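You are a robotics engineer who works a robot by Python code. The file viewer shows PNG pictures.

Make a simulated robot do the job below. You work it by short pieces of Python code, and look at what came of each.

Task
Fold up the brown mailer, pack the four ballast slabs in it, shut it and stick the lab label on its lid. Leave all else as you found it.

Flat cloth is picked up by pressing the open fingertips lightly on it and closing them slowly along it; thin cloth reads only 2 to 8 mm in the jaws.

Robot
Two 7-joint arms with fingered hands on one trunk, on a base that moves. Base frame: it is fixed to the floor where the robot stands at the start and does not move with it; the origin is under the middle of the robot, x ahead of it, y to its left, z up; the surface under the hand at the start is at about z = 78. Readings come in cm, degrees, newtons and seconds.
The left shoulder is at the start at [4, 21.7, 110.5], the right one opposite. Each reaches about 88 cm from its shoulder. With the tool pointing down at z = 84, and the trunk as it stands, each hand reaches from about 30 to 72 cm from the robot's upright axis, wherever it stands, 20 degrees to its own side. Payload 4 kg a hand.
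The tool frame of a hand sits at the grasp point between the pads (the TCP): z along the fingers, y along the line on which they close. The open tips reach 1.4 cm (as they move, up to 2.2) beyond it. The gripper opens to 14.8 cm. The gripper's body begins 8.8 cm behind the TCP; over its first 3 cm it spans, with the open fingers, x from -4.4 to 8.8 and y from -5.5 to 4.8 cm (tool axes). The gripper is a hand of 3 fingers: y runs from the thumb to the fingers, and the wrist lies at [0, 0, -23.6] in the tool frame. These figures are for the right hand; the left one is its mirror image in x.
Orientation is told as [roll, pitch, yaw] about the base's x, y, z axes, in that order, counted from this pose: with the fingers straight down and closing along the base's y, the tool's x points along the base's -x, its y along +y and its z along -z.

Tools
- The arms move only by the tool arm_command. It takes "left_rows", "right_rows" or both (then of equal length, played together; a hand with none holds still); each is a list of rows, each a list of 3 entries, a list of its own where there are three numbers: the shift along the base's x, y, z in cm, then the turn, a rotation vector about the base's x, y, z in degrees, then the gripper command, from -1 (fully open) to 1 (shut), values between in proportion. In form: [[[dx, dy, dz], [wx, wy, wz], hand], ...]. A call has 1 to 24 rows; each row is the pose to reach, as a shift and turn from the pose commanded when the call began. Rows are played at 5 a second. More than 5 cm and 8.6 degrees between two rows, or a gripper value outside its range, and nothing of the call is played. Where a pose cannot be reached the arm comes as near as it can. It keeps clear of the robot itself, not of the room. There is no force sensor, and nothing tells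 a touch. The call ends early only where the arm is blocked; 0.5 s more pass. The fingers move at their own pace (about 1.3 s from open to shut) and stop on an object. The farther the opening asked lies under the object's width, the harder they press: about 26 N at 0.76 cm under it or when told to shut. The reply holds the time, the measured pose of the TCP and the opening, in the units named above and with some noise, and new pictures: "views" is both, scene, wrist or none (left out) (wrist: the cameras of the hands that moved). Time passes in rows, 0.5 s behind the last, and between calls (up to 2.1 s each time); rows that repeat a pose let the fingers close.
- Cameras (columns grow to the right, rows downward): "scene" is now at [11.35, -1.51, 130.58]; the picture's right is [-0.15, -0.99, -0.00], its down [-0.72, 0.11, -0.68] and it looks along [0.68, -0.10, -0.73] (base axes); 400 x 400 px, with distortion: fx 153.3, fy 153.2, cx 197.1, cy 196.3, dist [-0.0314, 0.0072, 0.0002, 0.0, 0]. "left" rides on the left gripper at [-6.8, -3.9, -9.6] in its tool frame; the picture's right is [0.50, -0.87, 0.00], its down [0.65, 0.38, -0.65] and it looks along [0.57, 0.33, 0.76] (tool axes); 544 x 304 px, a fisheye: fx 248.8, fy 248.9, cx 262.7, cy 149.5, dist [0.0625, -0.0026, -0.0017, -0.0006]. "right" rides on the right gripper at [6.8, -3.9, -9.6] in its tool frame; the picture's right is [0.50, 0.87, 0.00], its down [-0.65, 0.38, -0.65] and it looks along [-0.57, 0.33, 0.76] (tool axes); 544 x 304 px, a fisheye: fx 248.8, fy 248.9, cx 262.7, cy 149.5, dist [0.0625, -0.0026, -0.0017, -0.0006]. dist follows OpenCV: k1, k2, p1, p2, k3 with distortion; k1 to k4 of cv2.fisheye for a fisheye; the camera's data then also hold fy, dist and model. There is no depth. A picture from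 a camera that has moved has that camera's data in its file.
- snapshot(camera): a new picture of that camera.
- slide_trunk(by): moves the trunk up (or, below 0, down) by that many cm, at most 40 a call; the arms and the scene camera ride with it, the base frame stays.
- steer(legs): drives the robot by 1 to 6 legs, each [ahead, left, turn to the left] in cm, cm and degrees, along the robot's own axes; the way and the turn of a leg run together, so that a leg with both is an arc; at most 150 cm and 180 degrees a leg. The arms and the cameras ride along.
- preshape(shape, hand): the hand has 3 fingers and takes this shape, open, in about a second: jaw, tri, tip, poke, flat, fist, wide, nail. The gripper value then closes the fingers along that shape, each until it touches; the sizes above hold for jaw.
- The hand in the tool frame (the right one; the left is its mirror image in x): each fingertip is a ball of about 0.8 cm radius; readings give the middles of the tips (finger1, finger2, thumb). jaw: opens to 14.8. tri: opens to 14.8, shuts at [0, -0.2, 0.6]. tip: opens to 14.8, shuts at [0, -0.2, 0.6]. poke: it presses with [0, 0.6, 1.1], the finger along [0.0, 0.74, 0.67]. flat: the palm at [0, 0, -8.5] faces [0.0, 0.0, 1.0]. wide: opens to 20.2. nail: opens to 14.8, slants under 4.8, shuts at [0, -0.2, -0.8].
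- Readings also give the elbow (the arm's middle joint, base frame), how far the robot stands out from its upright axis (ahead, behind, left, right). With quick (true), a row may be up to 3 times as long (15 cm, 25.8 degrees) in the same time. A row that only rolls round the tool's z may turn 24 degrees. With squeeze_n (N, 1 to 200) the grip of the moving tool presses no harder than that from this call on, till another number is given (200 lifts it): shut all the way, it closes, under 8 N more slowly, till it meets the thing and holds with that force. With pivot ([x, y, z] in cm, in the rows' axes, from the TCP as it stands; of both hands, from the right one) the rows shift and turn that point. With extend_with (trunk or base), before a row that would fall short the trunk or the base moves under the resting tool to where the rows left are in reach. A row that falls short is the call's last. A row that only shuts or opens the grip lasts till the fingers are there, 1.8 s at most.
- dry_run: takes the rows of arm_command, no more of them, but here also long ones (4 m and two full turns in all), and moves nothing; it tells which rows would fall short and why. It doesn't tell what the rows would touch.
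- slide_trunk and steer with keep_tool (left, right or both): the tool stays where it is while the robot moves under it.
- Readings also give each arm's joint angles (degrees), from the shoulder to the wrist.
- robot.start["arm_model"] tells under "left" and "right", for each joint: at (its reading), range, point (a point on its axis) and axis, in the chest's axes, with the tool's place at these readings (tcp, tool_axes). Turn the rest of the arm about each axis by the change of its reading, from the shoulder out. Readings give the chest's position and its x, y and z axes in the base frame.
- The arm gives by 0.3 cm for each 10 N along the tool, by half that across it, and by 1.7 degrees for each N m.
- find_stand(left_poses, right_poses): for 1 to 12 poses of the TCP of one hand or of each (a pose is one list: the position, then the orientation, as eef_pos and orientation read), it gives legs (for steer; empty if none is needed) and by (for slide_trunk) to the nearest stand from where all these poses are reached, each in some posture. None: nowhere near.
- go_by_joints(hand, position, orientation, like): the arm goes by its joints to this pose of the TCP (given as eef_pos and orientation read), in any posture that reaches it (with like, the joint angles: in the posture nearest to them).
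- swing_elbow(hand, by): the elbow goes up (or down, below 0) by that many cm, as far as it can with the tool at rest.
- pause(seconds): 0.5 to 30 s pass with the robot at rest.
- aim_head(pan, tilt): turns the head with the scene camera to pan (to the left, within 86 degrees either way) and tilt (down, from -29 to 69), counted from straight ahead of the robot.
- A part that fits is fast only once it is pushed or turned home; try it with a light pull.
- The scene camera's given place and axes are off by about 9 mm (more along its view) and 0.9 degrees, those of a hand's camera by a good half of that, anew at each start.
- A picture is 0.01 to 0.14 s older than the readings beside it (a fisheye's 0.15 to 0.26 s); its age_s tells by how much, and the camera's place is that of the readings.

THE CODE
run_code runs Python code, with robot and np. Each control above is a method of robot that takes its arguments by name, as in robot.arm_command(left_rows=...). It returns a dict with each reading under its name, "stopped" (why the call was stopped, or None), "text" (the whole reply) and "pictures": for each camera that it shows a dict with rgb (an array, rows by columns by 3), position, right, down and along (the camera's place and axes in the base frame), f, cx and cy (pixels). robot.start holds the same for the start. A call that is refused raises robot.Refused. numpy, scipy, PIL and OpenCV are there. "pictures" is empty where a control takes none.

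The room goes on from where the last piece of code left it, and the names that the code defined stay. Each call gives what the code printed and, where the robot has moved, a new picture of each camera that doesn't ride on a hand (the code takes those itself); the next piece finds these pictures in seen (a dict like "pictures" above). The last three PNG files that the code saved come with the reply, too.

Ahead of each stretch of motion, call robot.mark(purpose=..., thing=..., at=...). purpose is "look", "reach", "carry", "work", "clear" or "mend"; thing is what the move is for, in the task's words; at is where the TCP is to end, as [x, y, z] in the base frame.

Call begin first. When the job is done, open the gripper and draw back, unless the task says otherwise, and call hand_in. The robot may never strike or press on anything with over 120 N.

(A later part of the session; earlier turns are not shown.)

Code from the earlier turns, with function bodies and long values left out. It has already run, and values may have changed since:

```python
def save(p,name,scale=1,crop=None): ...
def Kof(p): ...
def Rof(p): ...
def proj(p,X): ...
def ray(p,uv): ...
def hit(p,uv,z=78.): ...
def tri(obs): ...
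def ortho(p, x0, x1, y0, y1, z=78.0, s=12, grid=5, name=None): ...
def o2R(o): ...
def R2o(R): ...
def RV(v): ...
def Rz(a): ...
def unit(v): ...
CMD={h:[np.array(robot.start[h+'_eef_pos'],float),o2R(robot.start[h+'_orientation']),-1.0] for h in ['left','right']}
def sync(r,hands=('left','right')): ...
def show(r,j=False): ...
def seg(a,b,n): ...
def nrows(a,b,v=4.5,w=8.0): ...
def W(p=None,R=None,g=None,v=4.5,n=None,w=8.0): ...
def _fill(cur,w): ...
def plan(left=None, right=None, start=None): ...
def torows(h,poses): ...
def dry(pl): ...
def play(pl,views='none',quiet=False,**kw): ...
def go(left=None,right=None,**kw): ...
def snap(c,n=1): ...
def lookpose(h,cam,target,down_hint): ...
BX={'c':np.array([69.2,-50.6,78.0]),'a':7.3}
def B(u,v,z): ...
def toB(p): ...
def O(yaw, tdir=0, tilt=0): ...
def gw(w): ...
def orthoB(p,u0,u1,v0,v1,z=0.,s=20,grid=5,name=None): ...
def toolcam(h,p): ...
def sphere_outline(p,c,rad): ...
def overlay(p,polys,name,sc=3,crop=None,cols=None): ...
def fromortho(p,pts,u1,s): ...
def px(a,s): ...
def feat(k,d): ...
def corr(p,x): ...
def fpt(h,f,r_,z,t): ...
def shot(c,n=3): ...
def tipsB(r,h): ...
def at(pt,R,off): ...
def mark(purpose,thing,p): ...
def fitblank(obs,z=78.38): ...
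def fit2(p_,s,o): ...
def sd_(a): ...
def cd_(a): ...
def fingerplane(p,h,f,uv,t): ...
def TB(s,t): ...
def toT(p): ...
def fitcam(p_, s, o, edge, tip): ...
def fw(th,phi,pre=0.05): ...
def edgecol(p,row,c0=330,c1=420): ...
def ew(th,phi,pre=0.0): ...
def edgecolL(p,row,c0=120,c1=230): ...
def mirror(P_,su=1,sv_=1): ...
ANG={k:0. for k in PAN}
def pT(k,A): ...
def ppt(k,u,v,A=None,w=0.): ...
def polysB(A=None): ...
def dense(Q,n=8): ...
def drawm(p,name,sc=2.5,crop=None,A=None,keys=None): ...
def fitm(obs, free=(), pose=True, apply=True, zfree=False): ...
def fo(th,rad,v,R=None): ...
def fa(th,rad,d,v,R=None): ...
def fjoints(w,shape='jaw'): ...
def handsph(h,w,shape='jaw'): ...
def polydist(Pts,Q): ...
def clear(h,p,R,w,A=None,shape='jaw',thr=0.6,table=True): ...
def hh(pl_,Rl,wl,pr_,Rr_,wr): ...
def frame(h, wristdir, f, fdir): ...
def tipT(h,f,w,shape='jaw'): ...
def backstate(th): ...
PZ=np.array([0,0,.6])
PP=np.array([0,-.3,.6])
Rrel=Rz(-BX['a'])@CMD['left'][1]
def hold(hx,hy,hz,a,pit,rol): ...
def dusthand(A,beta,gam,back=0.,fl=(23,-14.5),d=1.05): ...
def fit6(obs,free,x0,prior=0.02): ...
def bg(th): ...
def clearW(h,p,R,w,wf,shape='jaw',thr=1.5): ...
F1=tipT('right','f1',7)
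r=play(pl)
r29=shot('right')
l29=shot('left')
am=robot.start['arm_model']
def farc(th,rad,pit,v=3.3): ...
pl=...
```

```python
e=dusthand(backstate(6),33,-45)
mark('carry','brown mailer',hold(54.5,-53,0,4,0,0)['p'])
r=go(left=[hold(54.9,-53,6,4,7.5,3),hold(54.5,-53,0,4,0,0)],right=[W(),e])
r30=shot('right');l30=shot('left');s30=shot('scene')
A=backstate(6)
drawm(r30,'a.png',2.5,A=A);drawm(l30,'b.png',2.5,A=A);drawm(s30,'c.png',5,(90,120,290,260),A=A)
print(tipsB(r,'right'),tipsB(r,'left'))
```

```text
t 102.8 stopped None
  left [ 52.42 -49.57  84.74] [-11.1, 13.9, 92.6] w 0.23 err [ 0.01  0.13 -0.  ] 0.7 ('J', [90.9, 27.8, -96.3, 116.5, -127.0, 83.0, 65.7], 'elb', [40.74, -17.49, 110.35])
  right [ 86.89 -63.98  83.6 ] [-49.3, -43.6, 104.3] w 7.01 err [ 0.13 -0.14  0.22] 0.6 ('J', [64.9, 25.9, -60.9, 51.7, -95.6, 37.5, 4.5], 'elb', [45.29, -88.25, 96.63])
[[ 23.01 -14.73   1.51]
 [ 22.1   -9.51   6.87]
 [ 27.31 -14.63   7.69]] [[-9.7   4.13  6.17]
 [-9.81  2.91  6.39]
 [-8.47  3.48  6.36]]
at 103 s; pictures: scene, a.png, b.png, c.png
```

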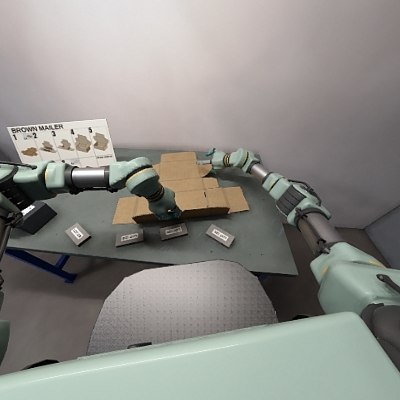

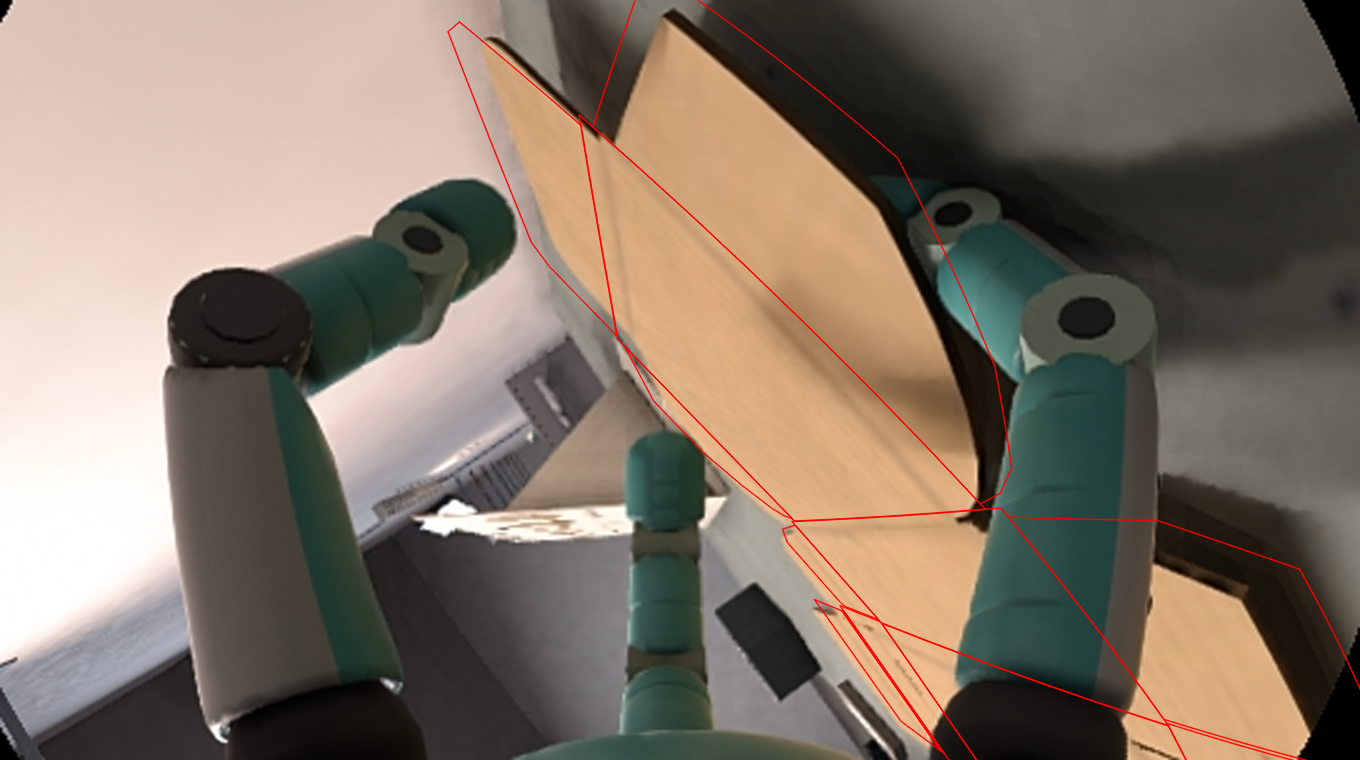

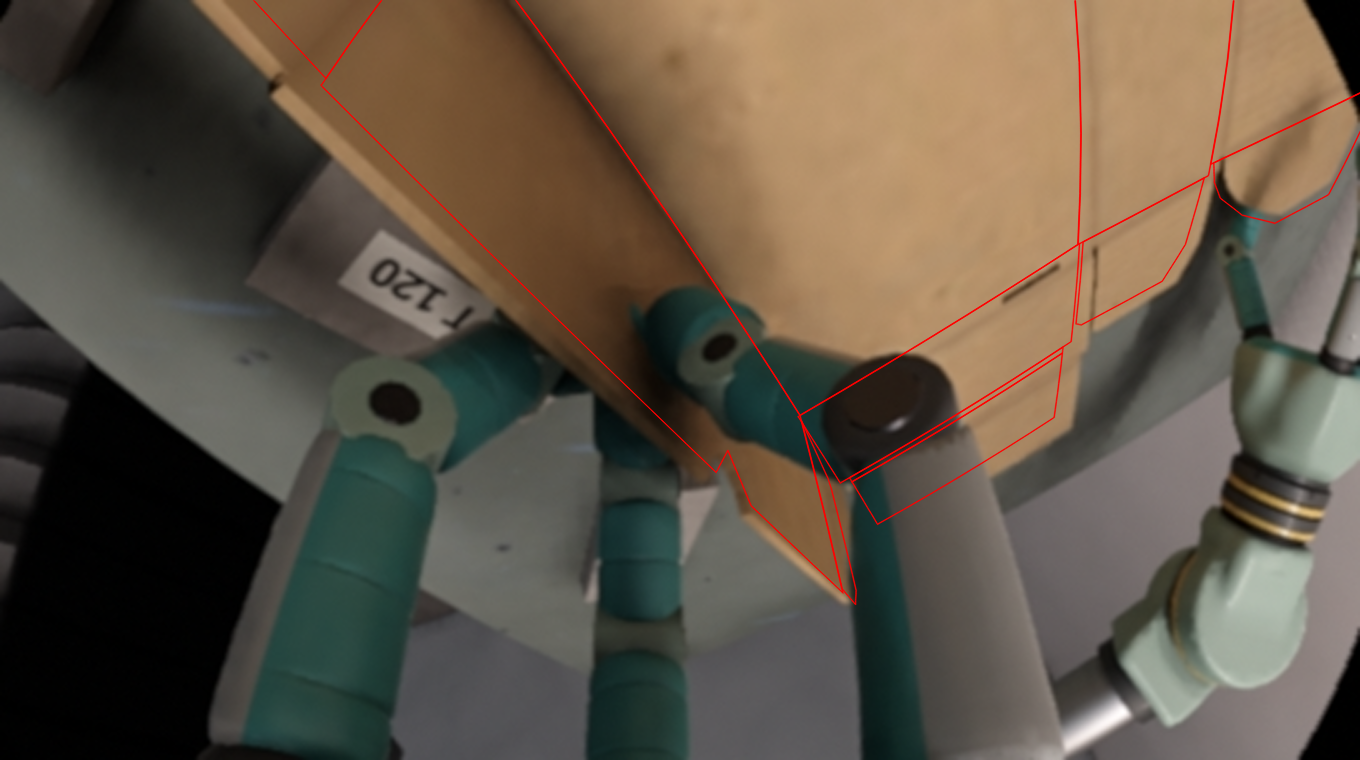

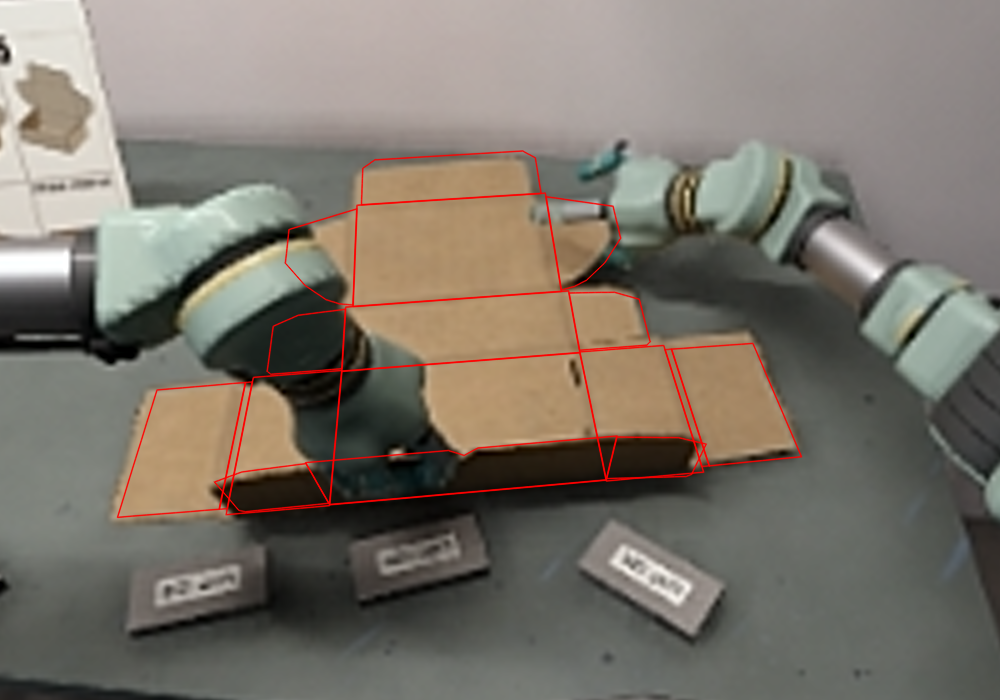

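```python
mark('work','brown mailer: front wall',farc(132,5.8,38)['p'])
r=go(left=[farc(81,5.8,3),farc(94,5.78,12),farc(110,5.78,24)])
l31=shot('left');s31=shot('scene')
A=backstate(6);A['F']=110
drawm(l31,'b.png',2.5,A=A);drawm(s31,'c.png',5,(90,120,290,260),A=A)
print(tipsB(r,'right'),tipsB(r,'left'))
```

```text
t 104.5 stopped None
  left [ 56.1  -49.4   84.71] [13.6, 12.8, 98.8] w 0.22 err [0.02 0.03 0.34] 0.8 ('J', [90.2, 19.8, -95.7, 83.0, -99.7, 94.1, 33.7], 'elb', [42.93, -21.64, 109.9])
  right [ 86.87 -63.99  83.63] [-49.4, -43.5, 104.3] w 6.99 err [ 0.11 -0.15  0.25] 0.5 ('J', [64.9, 25.8, -60.8, 51.4, -95.5, 37.6, 4.1], 'elb', [45.62, -88.24, 96.9])
[[ 23.08 -14.84   1.58]
 [ 22.08  -9.51   6.89]
 [ 27.29 -14.64   7.73]] [[-6.39  3.98  6.28]
 [-6.36  2.82  6.44]
 [-5.04  3.4   5.92]]
at 104 s; pictures: scene, b.png, c.png
```

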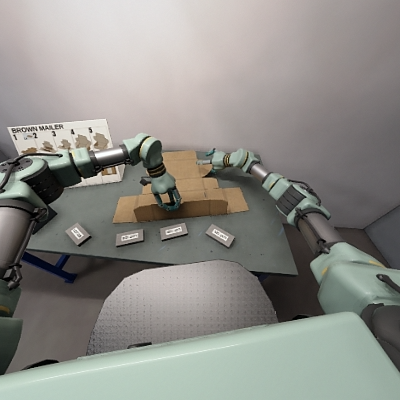

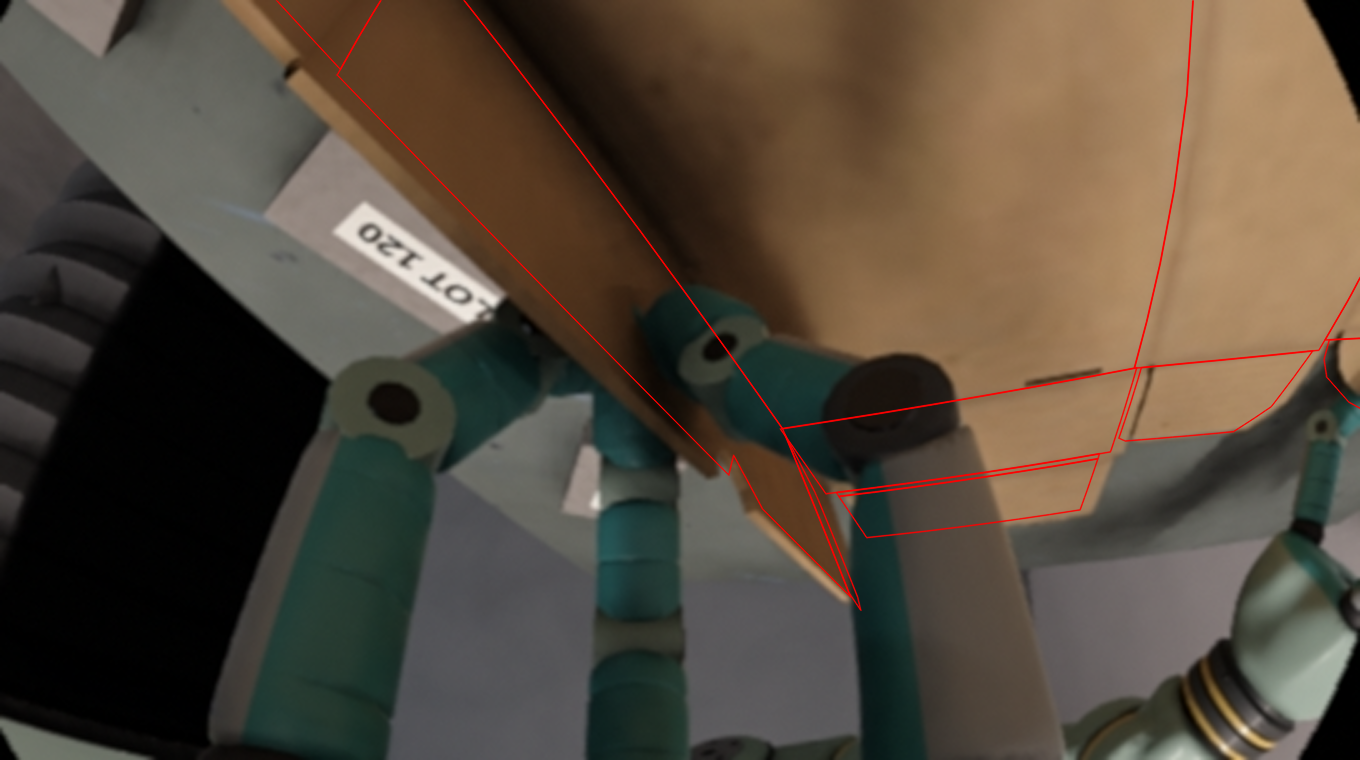

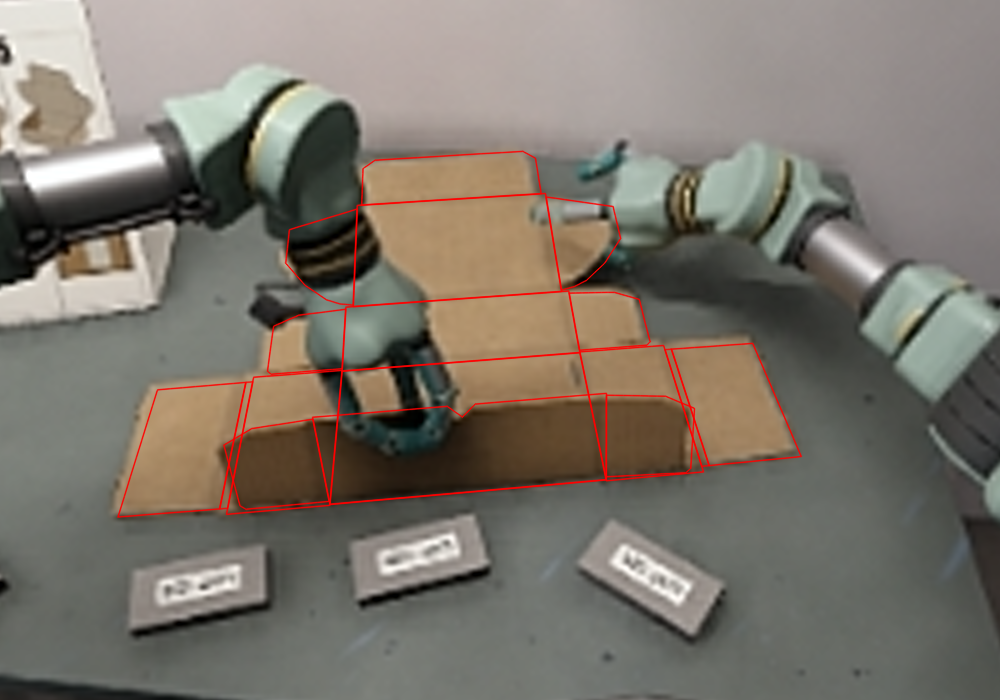

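```python
r=go(left=[farc(122,5.78,32),farc(135,5.8,40)])
l32=shot('left');s32=shot('scene')
A=backstate(6);A['F']=132
drawm(l32,'b.png',2.5,A=A);drawm(s32,'c.png',5,(90,120,290,260),A=A)
print(tipsB(r,'right'),tipsB(r,'left'))
```

```text
t 105.6 stopped None
  left [ 58.53 -49.21  83.53] [30.2, 11.1, 102.2] w 0.29 err [0.15 0.06 0.47] 1.1 ('J', [88.7, 7.6, -102.7, 49.6, -91.0, 113.5, 5.6], 'elb', [44.86, -29.02, 108.8])
  right [ 86.87 -63.98  83.61] [-49.4, -43.5, 104.3] w 6.99 err [ 0.11 -0.14  0.23] 0.5 ('J', [64.9, 25.8, -60.8, 51.5, -95.5, 37.6, 4.2], 'elb', [45.62, -88.24, 96.9])
[[ 22.97 -14.69   1.61]
 [ 22.08  -9.5    6.87]
 [ 27.29 -14.63   7.71]] [[-4.27  3.96  5.34]
 [-4.12  2.89  5.5 ]
 [-2.98  3.38  4.7 ]]
at 106 s; pictures: scene, b.png, c.png
```

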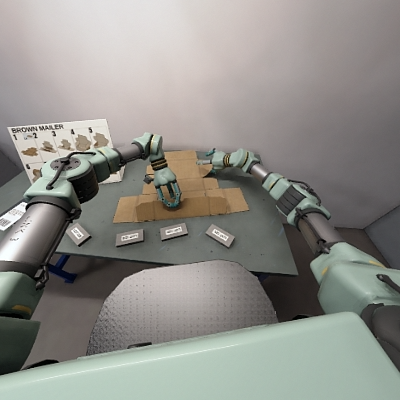

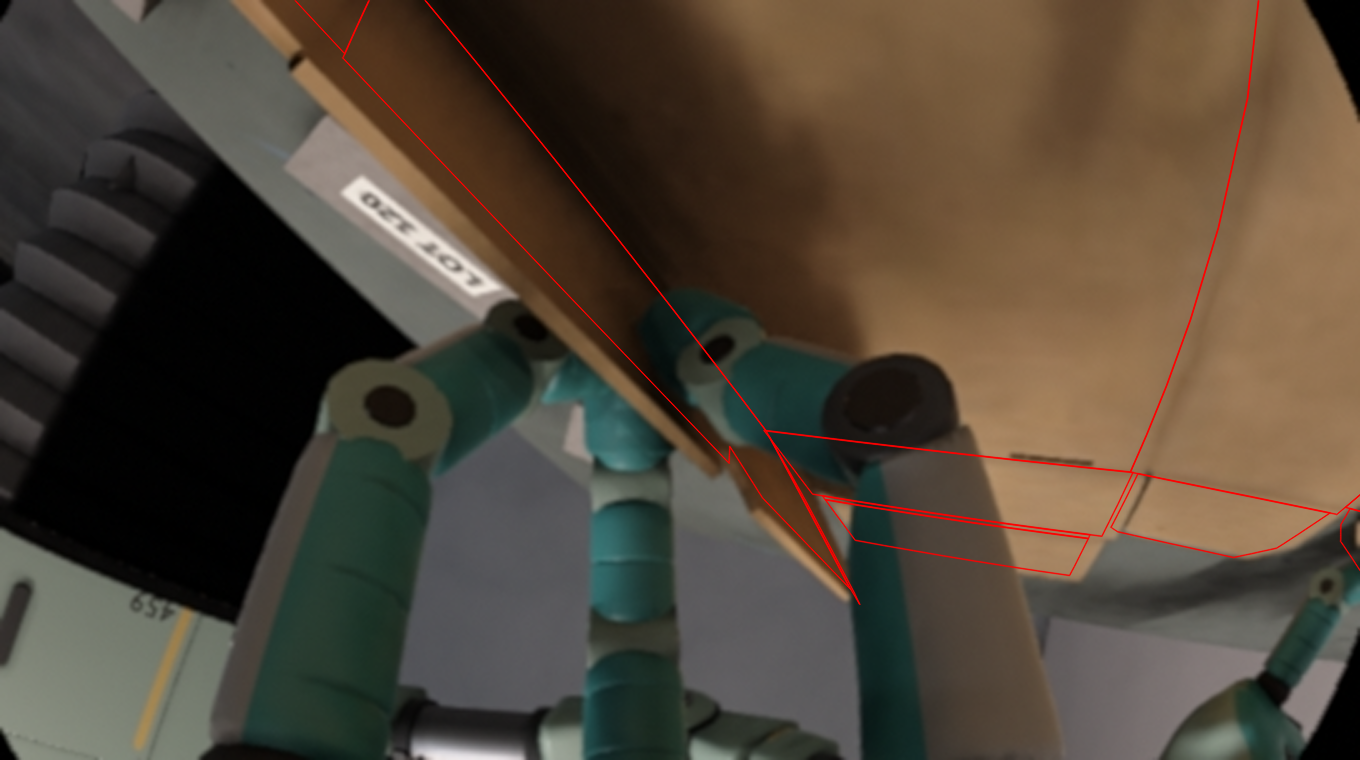

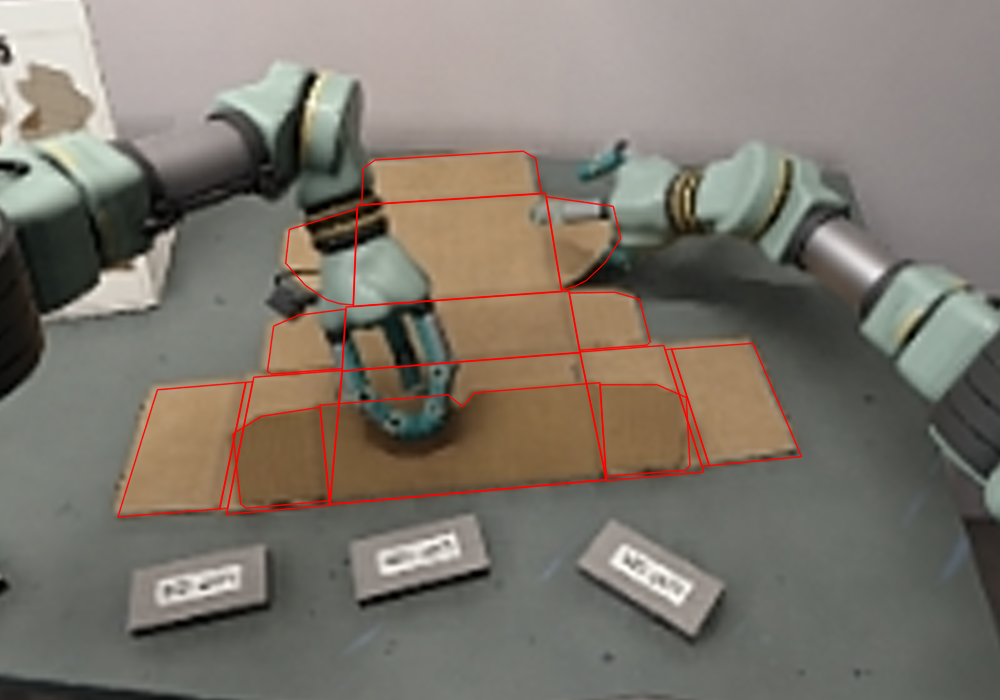

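```python
Rh=O(100,100,18)
A=backstate(88);A['F']=88;ph=at((-1.5,2.5,0.6),Rh,PZ)
print(clear('left',ph,Rh,0,A,thr=1.5))
w1=farc(112,5.95,24);w2=farc(91,6.1,10);w1['v']=w2['v']=2.5
w3=W(w2['p'],w2['R'],gw(3.6),n=2)
w4=W(w2['p']+[0,0,4.2],w2['R'],gw(3.6),v=2.5)
w5=W(at((-2.2,2.5,9.5),Rh,PZ),Rh,gw(1.5))
w6=W(at((-1.5,2.5,3.5),Rh,PZ),Rh,1,v=3)
w7=W(ph,Rh,1,v=1.2)
pl=plan(left=[w1,w2,w3,w4,w5,w6,w7])
A=backstate(6);A['F']=88
for p,R,g in pl['left'][5:]: print(np.round(toB(p),1),round((1-g)*7.4,1),clear('left',p,R,(1-g)*7.4,A))
d=dry(pl)
```

```text
{'base:f1tip': -0.8, 'base:thtip': -0.6, 'table:f1tip': -0.4, 'base:f2tip': -0.4, 'base:f1L1': -0.3, 'table:thtip': -0.2, 'table:f2tip': 0.0}
[-7.9  3.4  7. ] 3.6 {'F:f2tip': 0.3, 'F:f1tip': 0.4}
[-7.9  3.4  9.1] 3.6 {'F:f2tip': 0.3, 'F:f1tip': 0.4}
[-7.9  3.4 11.2] 3.6 {}
[-5.1  3.1 10.6] 2.5 {}
[-2.2  2.7 10.1] 1.5 {}
[-2.   2.7  8.1] 1.0 {}
[-1.8  2.7  6.1] 0.5 {}
[-1.5  2.7  4.1] 0.0 {}
[-1.5  2.7  3.1] 0.0 {}
[-1.5  2.7  2.1] 0.0 {'base:f1tip': 0.2, 'base:thtip': 0.4, 'table:f1tip': 0.6, 'base:f2tip': 0.6}
[-1.5  2.7  1.2] 0.0 {'base:f1tip': -0.8, 'base:thtip': -0.6, 'table:f1tip': -0.4, 'base:f2tip': -0.4, 'base:f1L1': -0.3, 'table:thtip': -0.2, 'table:f2tip': 0.0}
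16 rows; every row is in reach
left fingertips at the last pose, as now bent (base frame): [[59.8, -49.7, 78.6], [60.2, -50.6, 78.8], [61.3, -49.9, 78.7]]
at 106 s; pictures: scene
```

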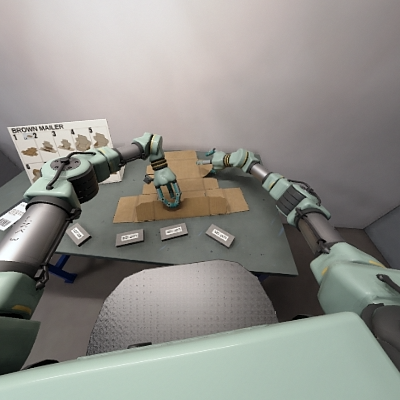

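```python
w3['p']=w2['p']+[-0.5,0,0];w4['p']=w3['p']+[0,0,4.2]
mark('clear','brown mailer: front wall',w4['p']);go(left=[w1,w2,w3,w4],quiet=True)
mark('reach','brown mailer: floor, to hold it down',ph);r=go(left=[w5,w6,w7])
l33=shot('left');s33=shot('scene');r33=shot('right')
A=backstate(6);A['F']=88
drawm(l33,'b.png',2.5,A=A);drawm(s33,'c.png',5,(90,120,290,260),A=A);drawm(r33,'a.png',2.5,A=A)
print(tipsB(r,'right'),tipsB(r,'left'))
```

```text
t 110.6 stopped None
  left [ 60.58 -49.86  79.89] [-0.1, 17.9, 104.0] w 0.0 err [0.1  0.02 0.72] 0.1 ('J', [83.9, 21.9, -95.8, 86.8, -111.3, 76.0, 50.9], 'elb', [42.09, -20.58, 106.87])
  right [ 86.84 -63.98  83.63] [-49.4, -43.6, 104.2] w 7.01 err [ 0.08 -0.14  0.25] 0.5 ('J', [64.2, 25.3, -60.3, 50.3, -94.7, 37.4, 2.5], 'elb', [45.37, -88.17, 97.24])
[[ 22.99 -14.9    1.47]
 [ 22.06  -9.5    6.9 ]
 [ 27.26 -14.64   7.73]] [[-1.91  2.9   1.32]
 [-1.66  1.95  1.48]
 [-0.83  2.72  1.43]]
at 111 s; pictures: scene, b.png, c.png, a.png
```

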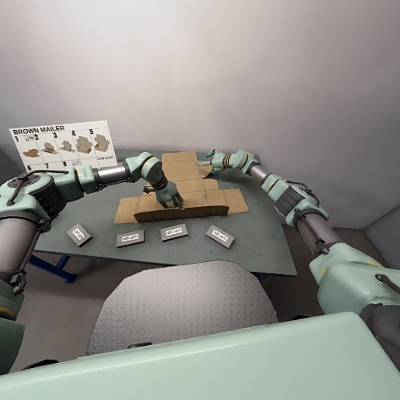

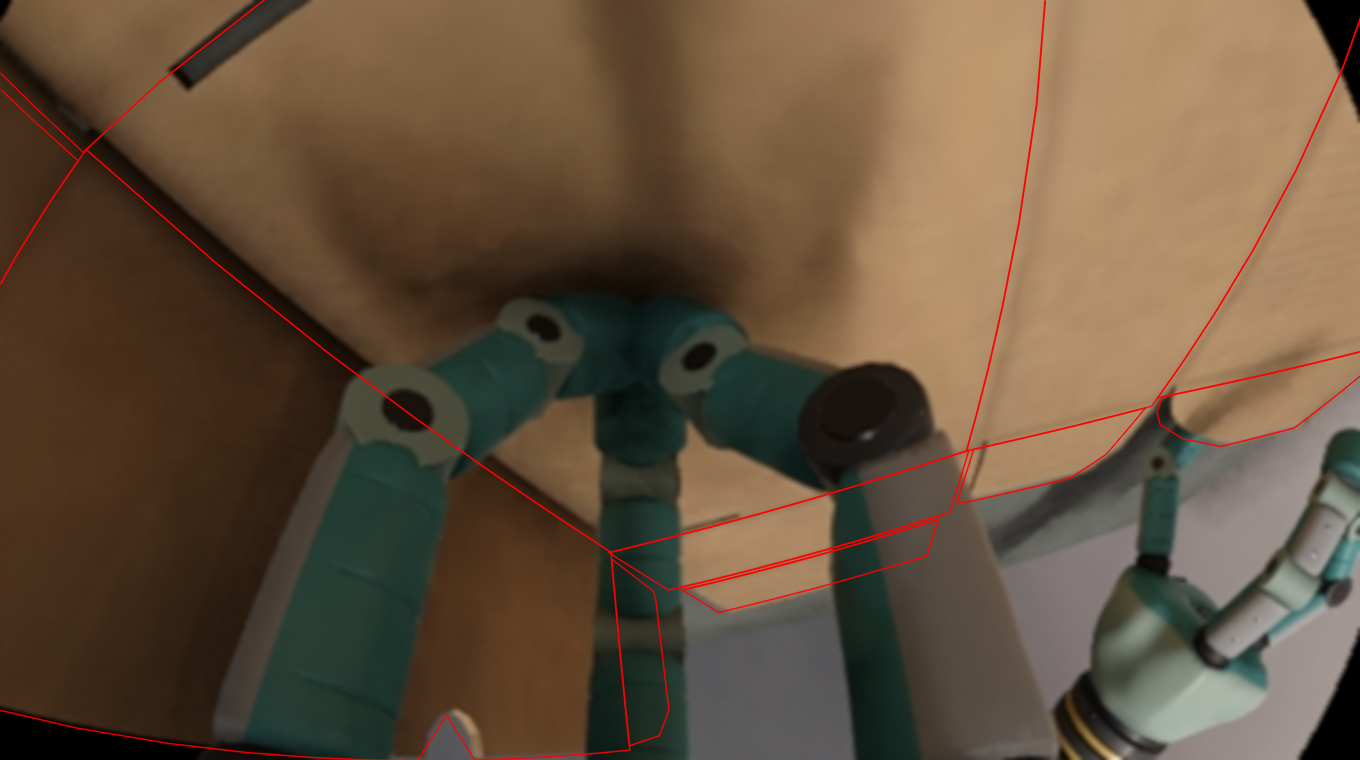

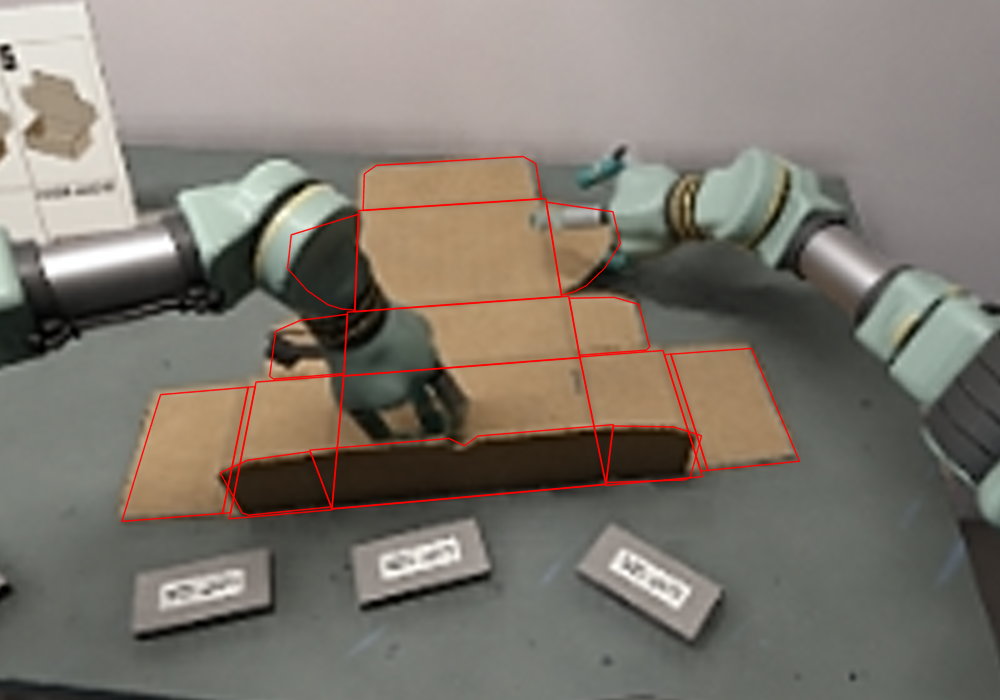

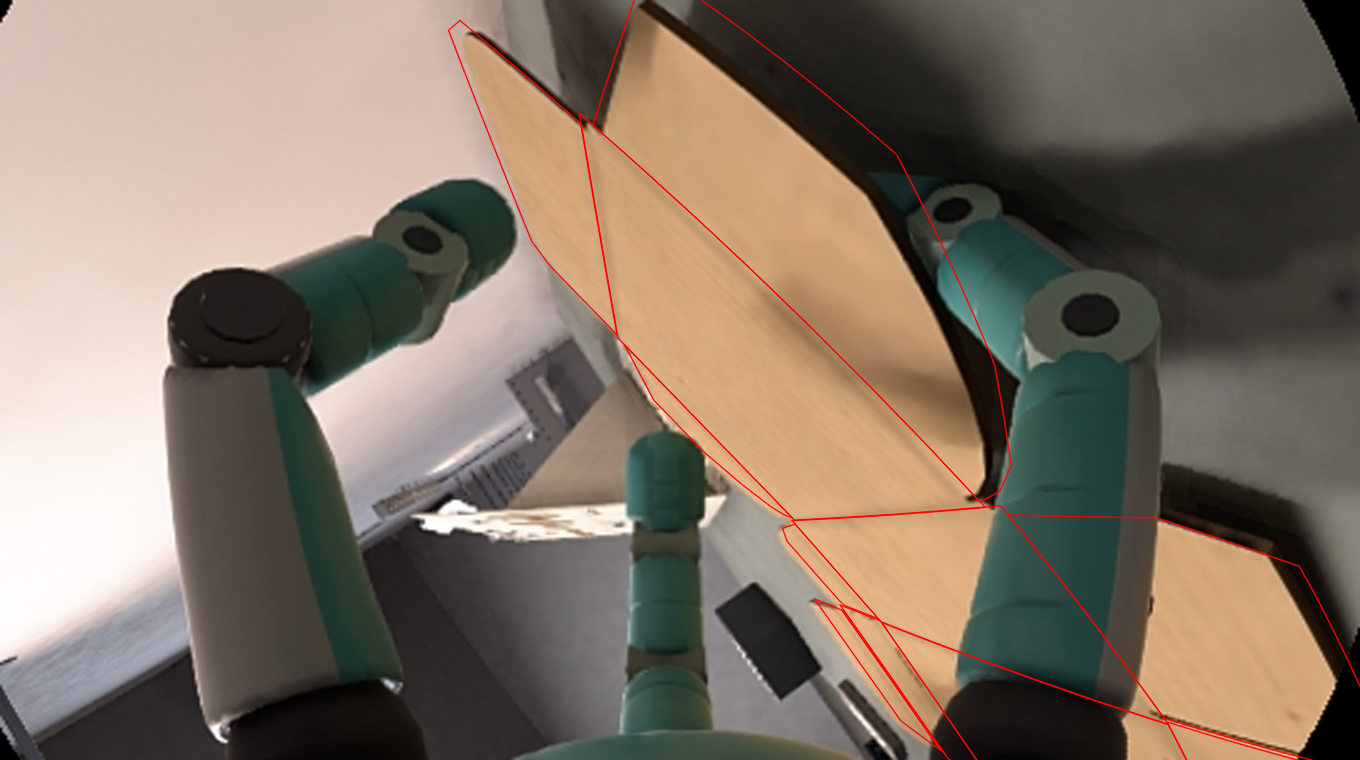

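```python
ANG.update(F=88,K=6,lid=3,DR=6)
fitm([(l33,2.5,[('base',7.8,-11.55,(984,443)),('base',-5.64,11.18,(178,80)),('base',-7.7,11.55,(92,135))]),
(s33,5,[('IL',-7.13,28.85,(121,519)),('IL',7.13,28.85,(156,394)),('IR',-7.13,-28.85,(798,459)),('IR',7.13,-28.85,(752,346)),('F',-14.9,0,(464,445)),('F',-15.97,11.55,(311,451))],(90,120)),
(r33,2.5,[('base',7.8,-11.55,(1152,714)),('lid',16.15,-10.8,(970,497)),('lid',31,-10.6,(598,128)),('DR',22.9,-18.2,(866,196)),('DR',28,-18.2,(640,8))])],['F','K','lid','DR'])
ANG.update(K=0,lid=0,DR=0)
ws=[dusthand(backstate(th),*bg(th)) for th in (12,20,30,40,50)]
for w_ in ws: w_['v']=2.5
pl=plan(right=ws);d=dry(pl)
```

```text
pose [ 62.01 -52.23] 4.72 {'F': 88.5, 'K': 4.0, 'lid': 4.8, 'DR': 8.7} dz [-0.66  0.18 -0.1 ] res [-8.5 -4.2 -3.7  1.2 -1.7 -1.8 -1.2  1.9 -0.4  1.  -0.2 -0.3 -1.3 -0.1 -0.6 -0.  -1.3 -0.   3.6  1.3  6.2  0.1 -0.2 -0.2 -0.7 -1.9 -5.  -2. ]
10 rows; every row is in reach
right fingertips at the last pose, as now bent (base frame): [[79.8, -65.8, 90.7], [73.4, -61.7, 90.8], [76.4, -63.8, 97.2]]
at 111 s; pictures: scene
```

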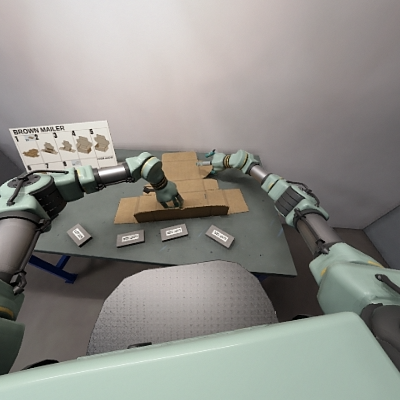

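```python
mark('work','brown mailer: back wall',dusthand(backstate(88),*bg(88))['p'])
r=play(pl)
s34=shot('scene');r34=shot('right');l34=shot('left')
A=backstate(50)
drawm(l34,'b.png',2.5,A=A);drawm(s34,'c.png',5,(90,110,290,250),A=A);drawm(r34,'a.png',2.5,A=A)
print(tipsB(r,'right'),tipsB(r,'left'))
```

```text
t 113.3 stopped None
  left [ 60.59 -49.87  79.89] [0.0, 17.8, 104.0] w 0.0 err [0.11 0.01 0.72] 0.2 ('J', [83.9, 21.9, -95.8, 86.7, -111.3, 76.1, 50.8], 'elb', [42.09, -20.58, 106.87])
  right [ 76.03 -64.24  92.88] [-91.9, 0.1, 146.4] w 7.02 err [-0.15 -0.28  0.02] 0.4 ('J', [40.5, 32.8, -31.8, 79.8, -71.2, 36.9, -78.9], 'elb', [36.93, -94.17, 88.5])
[[ 16.11 -14.93  12.63]
 [ 10.33 -10.43  12.84]
 [ 13.22 -12.82  19.16]] [[-1.69  2.68  1.32]
 [-1.46  1.73  1.48]
 [-0.62  2.48  1.42]]
at 113 s; pictures: scene, b.png, c.png, a.png
```

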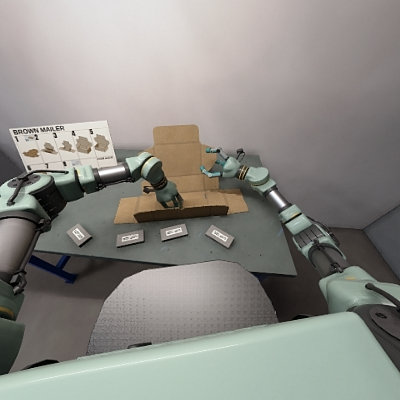

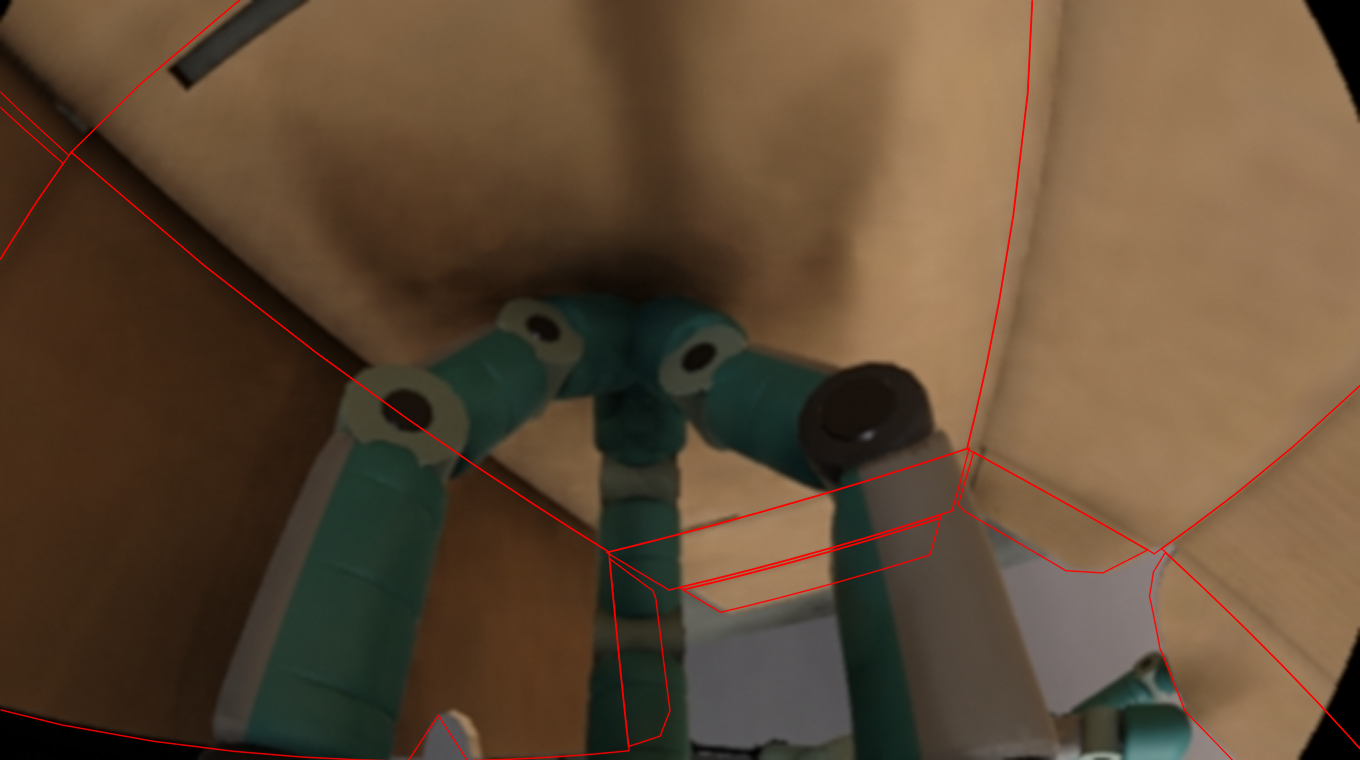

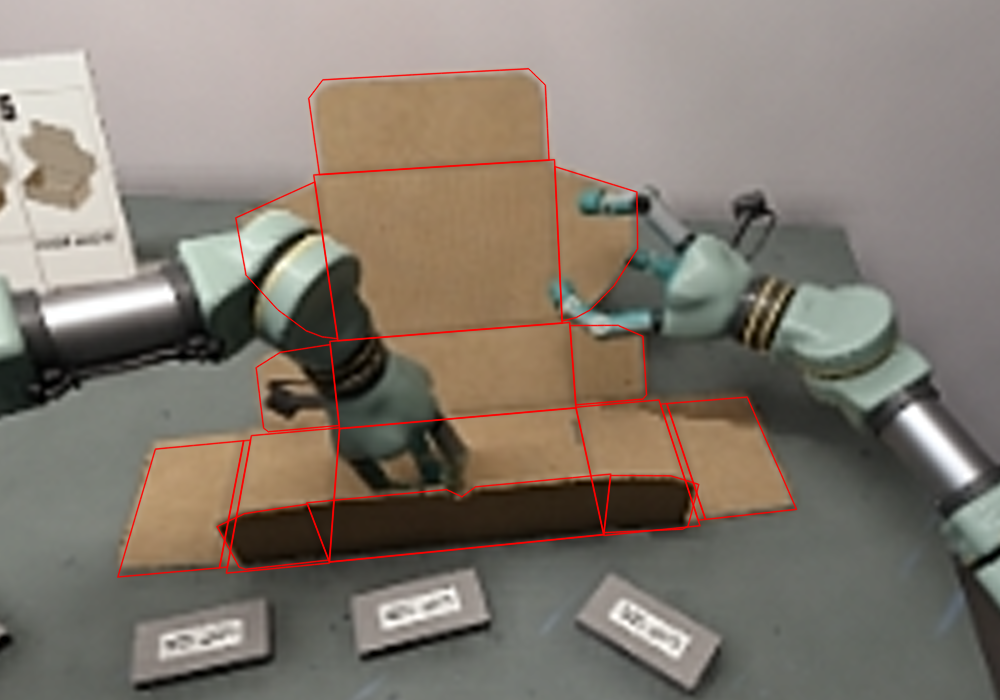

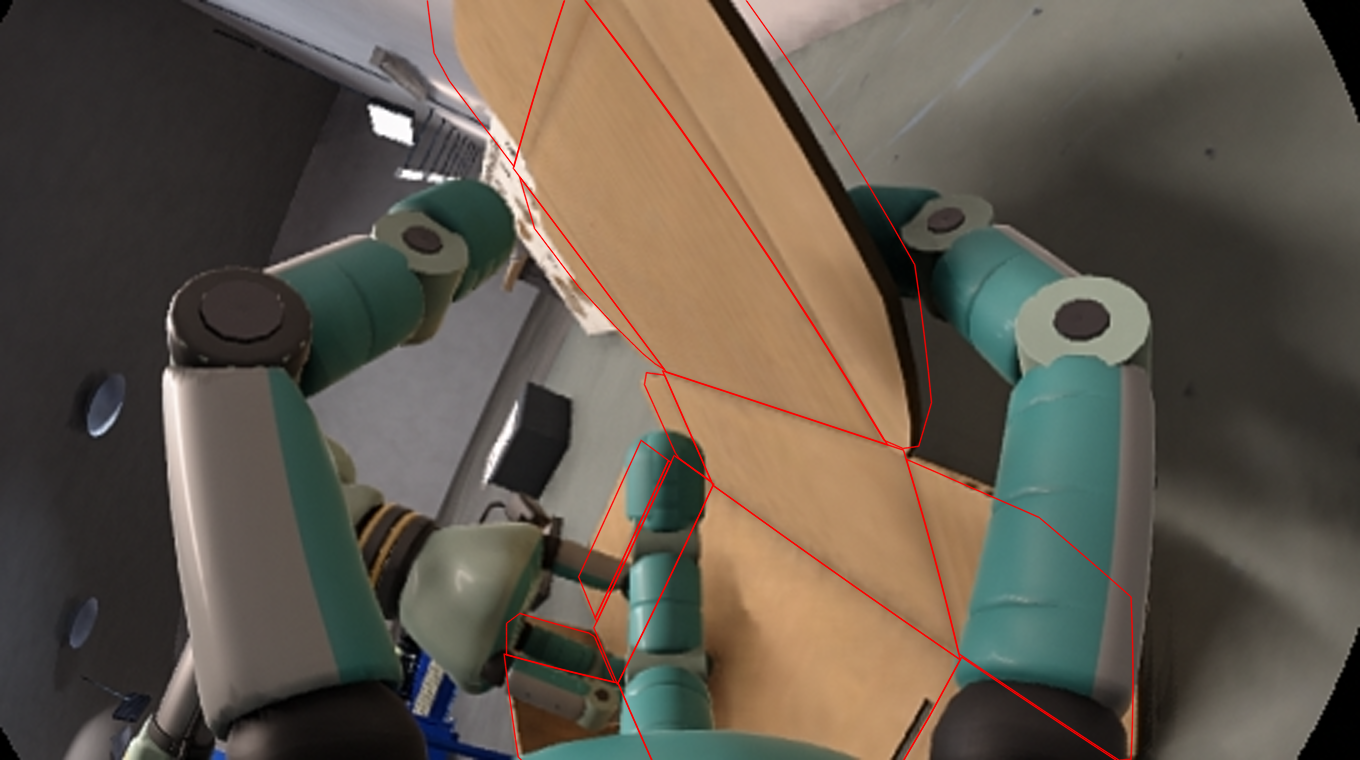

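```python
def backstate2(th):
    m=max(1,(16+0.2*th)/27);A=dict(ANG);A.update(K=th,lid=10*m,DR=19*m);return A
def bg2(th): return np.interp(th,[50,90,132],[14,0,-14]),np.interp(th,[50,90,132],[-20,5,30])
Rh2=O(100,100,42);ph2=at((-2,18.3,0.5),Rh2,PZ)
for th in (50,60,70,80,90,100,110,120,132,138):
    A=backstate2(th);w_=dusthand(A,*bg2(th))
    print(th,np.round(toB(w_['p']+w_['R']@F1),1),'wr',np.round(toB(w_['p']-23.6*w_['R'][:,2]),1),R2o(w_['R']),clear('right',w_['p'],w_['R'],7,A,thr=1.5))
    print('    L2',{k:v for k,v in clear('left',ph2,Rh2,0,A,thr=1.2).items() if k[:2] not in('SL','TL','ta','IL')},'L1',{k:v for k,v in clear('left',CMD['left'][0],CMD['left'][1],0,A,thr=1.5).items() if k[:2] not in('ba','ta')})
```

```text
50 [ 16.3 -14.6  12.8] wr [ -1.7 -31.3  14.4] [-91.41   0.43 146.3 ] {'DR:f1tip': 0.2, 'DR:f1L1': 0.5, 'DR:f1L2': 0.9}
    L2 {} L1 {}
60 [ 13.9 -14.6  14.2] wr [ -2.7 -32.8  14.3] [-93.17  10.58 151.17] {'DR:f1tip': 0.1, 'DR:f1L1': 0.6, 'DR:f1L2': 1.1}
    L2 {} L1 {}
70 [ 11.3 -14.6  15.1] wr [ -4.2 -33.8  14.4] [-93.42  21.21 154.58] {'DR:f1tip': 0.1, 'DR:f1L1': 0.6, 'DR:f1L2': 1.3}
    L2 {} L1 {}
80 [  8.5 -14.6  15.5] wr [ -6.  -34.5  14.5] [-92.42  31.57 157.48] {'DR:f1tip': 0.1, 'DR:f1L1': 0.7, 'DR:f1L2': 1.5}
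    L2 {} L1 {}
90 [  5.6 -14.6  15.3] wr [ -8.2 -34.9  14.4] [-90.23  41.49 160.15] {'DR:f1tip': 0.1, 'DR:f1L1': 0.8}
    L2 {} L1 {}
100 [  2.9 -14.6  14.6] wr [-10.8 -35.   13.8] [-87.38  50.89 162.42] {'DR:f1tip': 0.2, 'DR:f1L1': 0.8}
    L2 {} L1 {'tuck:wrist': -3.7, 'lid:wrist': -2.4, 'DL:wrist': -1.8}
110 [  0.3 -14.6  13.5] wr [-13.5 -34.9  12.7] [-83.43  59.69 164.88] {'DR:f1tip': 0.1, 'DR:f1L1': 0.9, 'FER:f2L3': 1.3}
    L2 {} L1 {'lid:wrist': -3.3, 'tuck:wrist': -3.0, 'DL:wrist': -2.0, 'lid:body': -1.4}
120 [ -2.  -14.5  11.9] wr [-16.3 -34.5  11.1] [-78.14  67.83 167.94] {'FER:f2L3': 0.1, 'DR:f1tip': 0.2, 'FER:f2L2': 0.5, 'DR:f1L1': 0.9, 'F:thtip': 1.4}
    L2 {} L1 {'lid:body': -3.4, 'DL:cam': -1.5, 'lid:thL3': -0.7, 'lid:wrist': -0.5, 'lid:cam': -0.5}
132 [ -4.3 -14.5   9.4] wr [-19.5 -33.8   8.3] [-68.88  76.65 173.78] {'SR:f2L2': -0.5, 'FER:f2L2': -0.5, 'table:f2L2': -0.3, 'SR:f2L1': -0.1, 'DR:f1tip': 0.2, 'FER:f2L3': 0.3, 'table:f2L1': 0.3}
    L2 {} L1 {'lid:body': -1.6, 'lid:f2L3': -0.9, 'K:thL3': -0.9, 'lid:thL3': -0.5}
138 [ -5.2 -14.5   8. ] wr [-20.3 -33.6   4.9] [-84.27  82.57 158.2 ] {'table:f2L2': -2.2, 'table:f2L3': -1.6, 'table:f2L1': -1.3, 'SR:f2L1': -0.7, 'table:wrist': -0.6, 'SR:f2tip': -0.6, 'table:f2tip': -0.2}
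    L2 {} L1 {'lid:f2L3': -0.8, 'K:thL2': -0.8, 'lid:f1L3': -0.7, 'K:thL3': -0.4}
at 113 s; pictures: none, as the robot has not moved
```

```python
def dusthand2(A,beta,gam,ro=0.,back=0.,fl=(23,-14.5),d=1.05,w=7):
    Rp,tp=pT('DR',A);rh,vh,nh=Rp.T
    wd=cd_(beta)*(-vh*cd_(gam)+rh*sd_(gam))+sd_(beta)*nh
    R=frame('right',wd,'f1',RV(unit(wd)*ro)@(-nh));pt=ppt('DR',*fl,A,w=-d)+back*unit(-vh*cd_(gam)+rh*sd_(gam))
    return W(at(pt,R,tipT('right','f1',w)),R,v=2.5)
res=[]
for be in (-40,-30,-20,-10,0):
  for ga in (10,25,40,55):
    for ro in (-30,-15,0,15,30):
        m=9
        for th in (126,136):
            A=backstate2(th);w_=dusthand2(A,be,ga,ro);c=clear('right',w_['p'],w_['R'],7,A,thr=4)
            m=min([m]+[x for k,x in c.items() if not k.startswith('DR:f1') and not k.startswith('lid:f1')]+[3 if len(c)<7 else max(c.values())])
        res.append((m,be,ga,ro,np.round(toB(w_['p']-23.6*w_['R'][:,2]))))
res.sort(key=lambda t:-t[0])
for x in res[:14]: print(x)
```

```text
(1.2, -40, 55, 30, array([-17., -33.,  19.]))
(0.8, -40, 40, 30, array([-14., -36.,  16.]))
(0.8, -30, 55, 30, array([-20., -32.,  17.]))
(0.6, -40, 40, 15, array([-15., -35.,  16.]))
(0.5, -40, 55, -15, array([-18., -30.,  21.]))
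(0.5, -30, 40, -30, array([-20., -33.,  16.]))
(0.5, -30, 40, 30, array([-17., -35.,  13.]))
(0.3, -40, 40, -30, array([-17., -34.,  19.]))
(0.3, -20, 55, 30, array([-23., -30.,  14.]))
(0.2, -40, 25, -30, array([-14., -37.,  15.]))
(0.2, -40, 25, 30, array([-11., -38.,  13.]))
(0.2, -30, 55, -15, array([-22., -29.,  19.]))
(-0.0, -40, 25, 15, array([-12., -38.,  13.]))
(0.0, -30, 25, -30, array([-16., -36.,  12.]))
at 113 s; pictures: none, as the robot has not moved
```

```python
def cl2(h,p,R,w,A,shape='jaw'):
    sp=handsph(h,w,shape);C=np.array([toB(p+R@c) for _,c,_ in sp]);rad=np.array([s[2] for s in sp]);nm=[s[0] for s in sp]
    ds={k:polydist(C,Q)-rad-.1 for k,Q in polysB(A).items()};ds['table']=C[:,2]-rad
    return ds,nm
def mn(ds,nm,keys,skip=()):
    b=(99,'')
    for k in keys:
        for n_,x in zip(nm,ds[k]):
            if x<b[0] and not any(n_.startswith(s) for s in skip): b=(round(float(x),1),k+':'+n_)
    return b
res=[]
for fl in ((23,-14.5),(23,-12.5),(25,-14),(21,-13)):
 for be in (-50,-40,-30,-20):
  for ga in (10,25,40,55,70):
    for ro in (-30,-15,0,15,30):
        o=[]
        for th in (126,135):
            A=backstate2(th);A['DR']*=(-fl[1]-10.7)/3.8
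            w_=dusthand2(A,be,ga,ro,fl=fl);ds,nm=cl2('right',w_['p'],w_['R'],7,A)
            o.append((mn(ds,nm,['F','FER','SR','IR','base','table','KER','K']),mn(ds,nm,['DR','lid','tuck'],('f1',))))
        a=min(x[0] for x in o);b=min(x[1] for x in o)
        res.append((min(a[0],b[0]+0.8),fl,be,ga,ro,a,b,np.round(toB(w_['p']-23.6*w_['R'][:,2]))))
res.sort(key=lambda t:-t[0])
for x in res[:14]: print(x)
```

```text
(1.9, (23, -12.5), -50, 40, 15, (1.9, 'FER:thtip'), (1.8, 'DR:f2tip'), array([ -8., -31.,  26.]))
(1.8, (23, -12.5), -50, 25, 0, (1.8, 'FER:f2tip'), (1.5, 'DR:thL1'), array([ -6., -33.,  24.]))
(1.7, (23, -12.5), -50, 55, 30, (1.7, 'FER:thtip'), (1.3, 'DR:f2tip'), array([-10., -29.,  28.]))
(1.7, (23, -12.5), -40, 25, 0, (1.7, 'FER:f2tip'), (2.2, 'DR:thL2'), array([ -8., -34.,  21.]))
(1.7, (23, -12.5), -30, 25, 0, (1.7, 'FER:thtip'), (2.5, 'DR:thL3'), array([-11., -35.,  17.]))
(1.7, (25, -14), -50, 10, 15, (1.7, 'FER:f1tip'), (2.1, 'DR:f2tip'), array([ -5., -38.,  16.]))
(1.7, (25, -14), -50, 40, -30, (1.7, 'FER:f1tip'), (0.9, 'tuck:thL1'), array([-14., -33.,  24.]))
(1.7, (25, -14), -40, 40, -30, (1.7, 'FER:f1tip'), (0.9, 'tuck:thL1'), array([-17., -33.,  22.]))
(1.7, (25, -14), -40, 55, -15, (1.7, 'FER:f1tip'), (0.9, 'tuck:thL2'), array([-19., -30.,  24.]))
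(1.7, (25, -14), -30, 40, -30, (1.7, 'FER:f1tip'), (0.9, 'tuck:thL1'), array([-20., -32.,  19.]))
(1.7, (25, -14), -30, 40, 30, (1.7, 'FER:f2L1'), (2.1, 'DR:f2tip'), array([-18., -35.,  16.]))
(1.6, (25, -14), -50, 55, -15, (1.7, 'FER:f1tip'), (0.8, 'tuck:thL2'), array([-15., -30.,  27.]))
(1.6, (25, -14), -40, 70, 0, (1.6, 'FER:f2tip'), (0.9, 'tuck:thL2'), array([-20., -26.,  27.]))
(1.5, (25, -14), -40, 10, 15, (1.5, 'SR:f2L1'), (2.4, 'DR:f2tip'), array([ -8., -39.,  13.]))
at 113 s; pictures: none, as the robot has not moved
```

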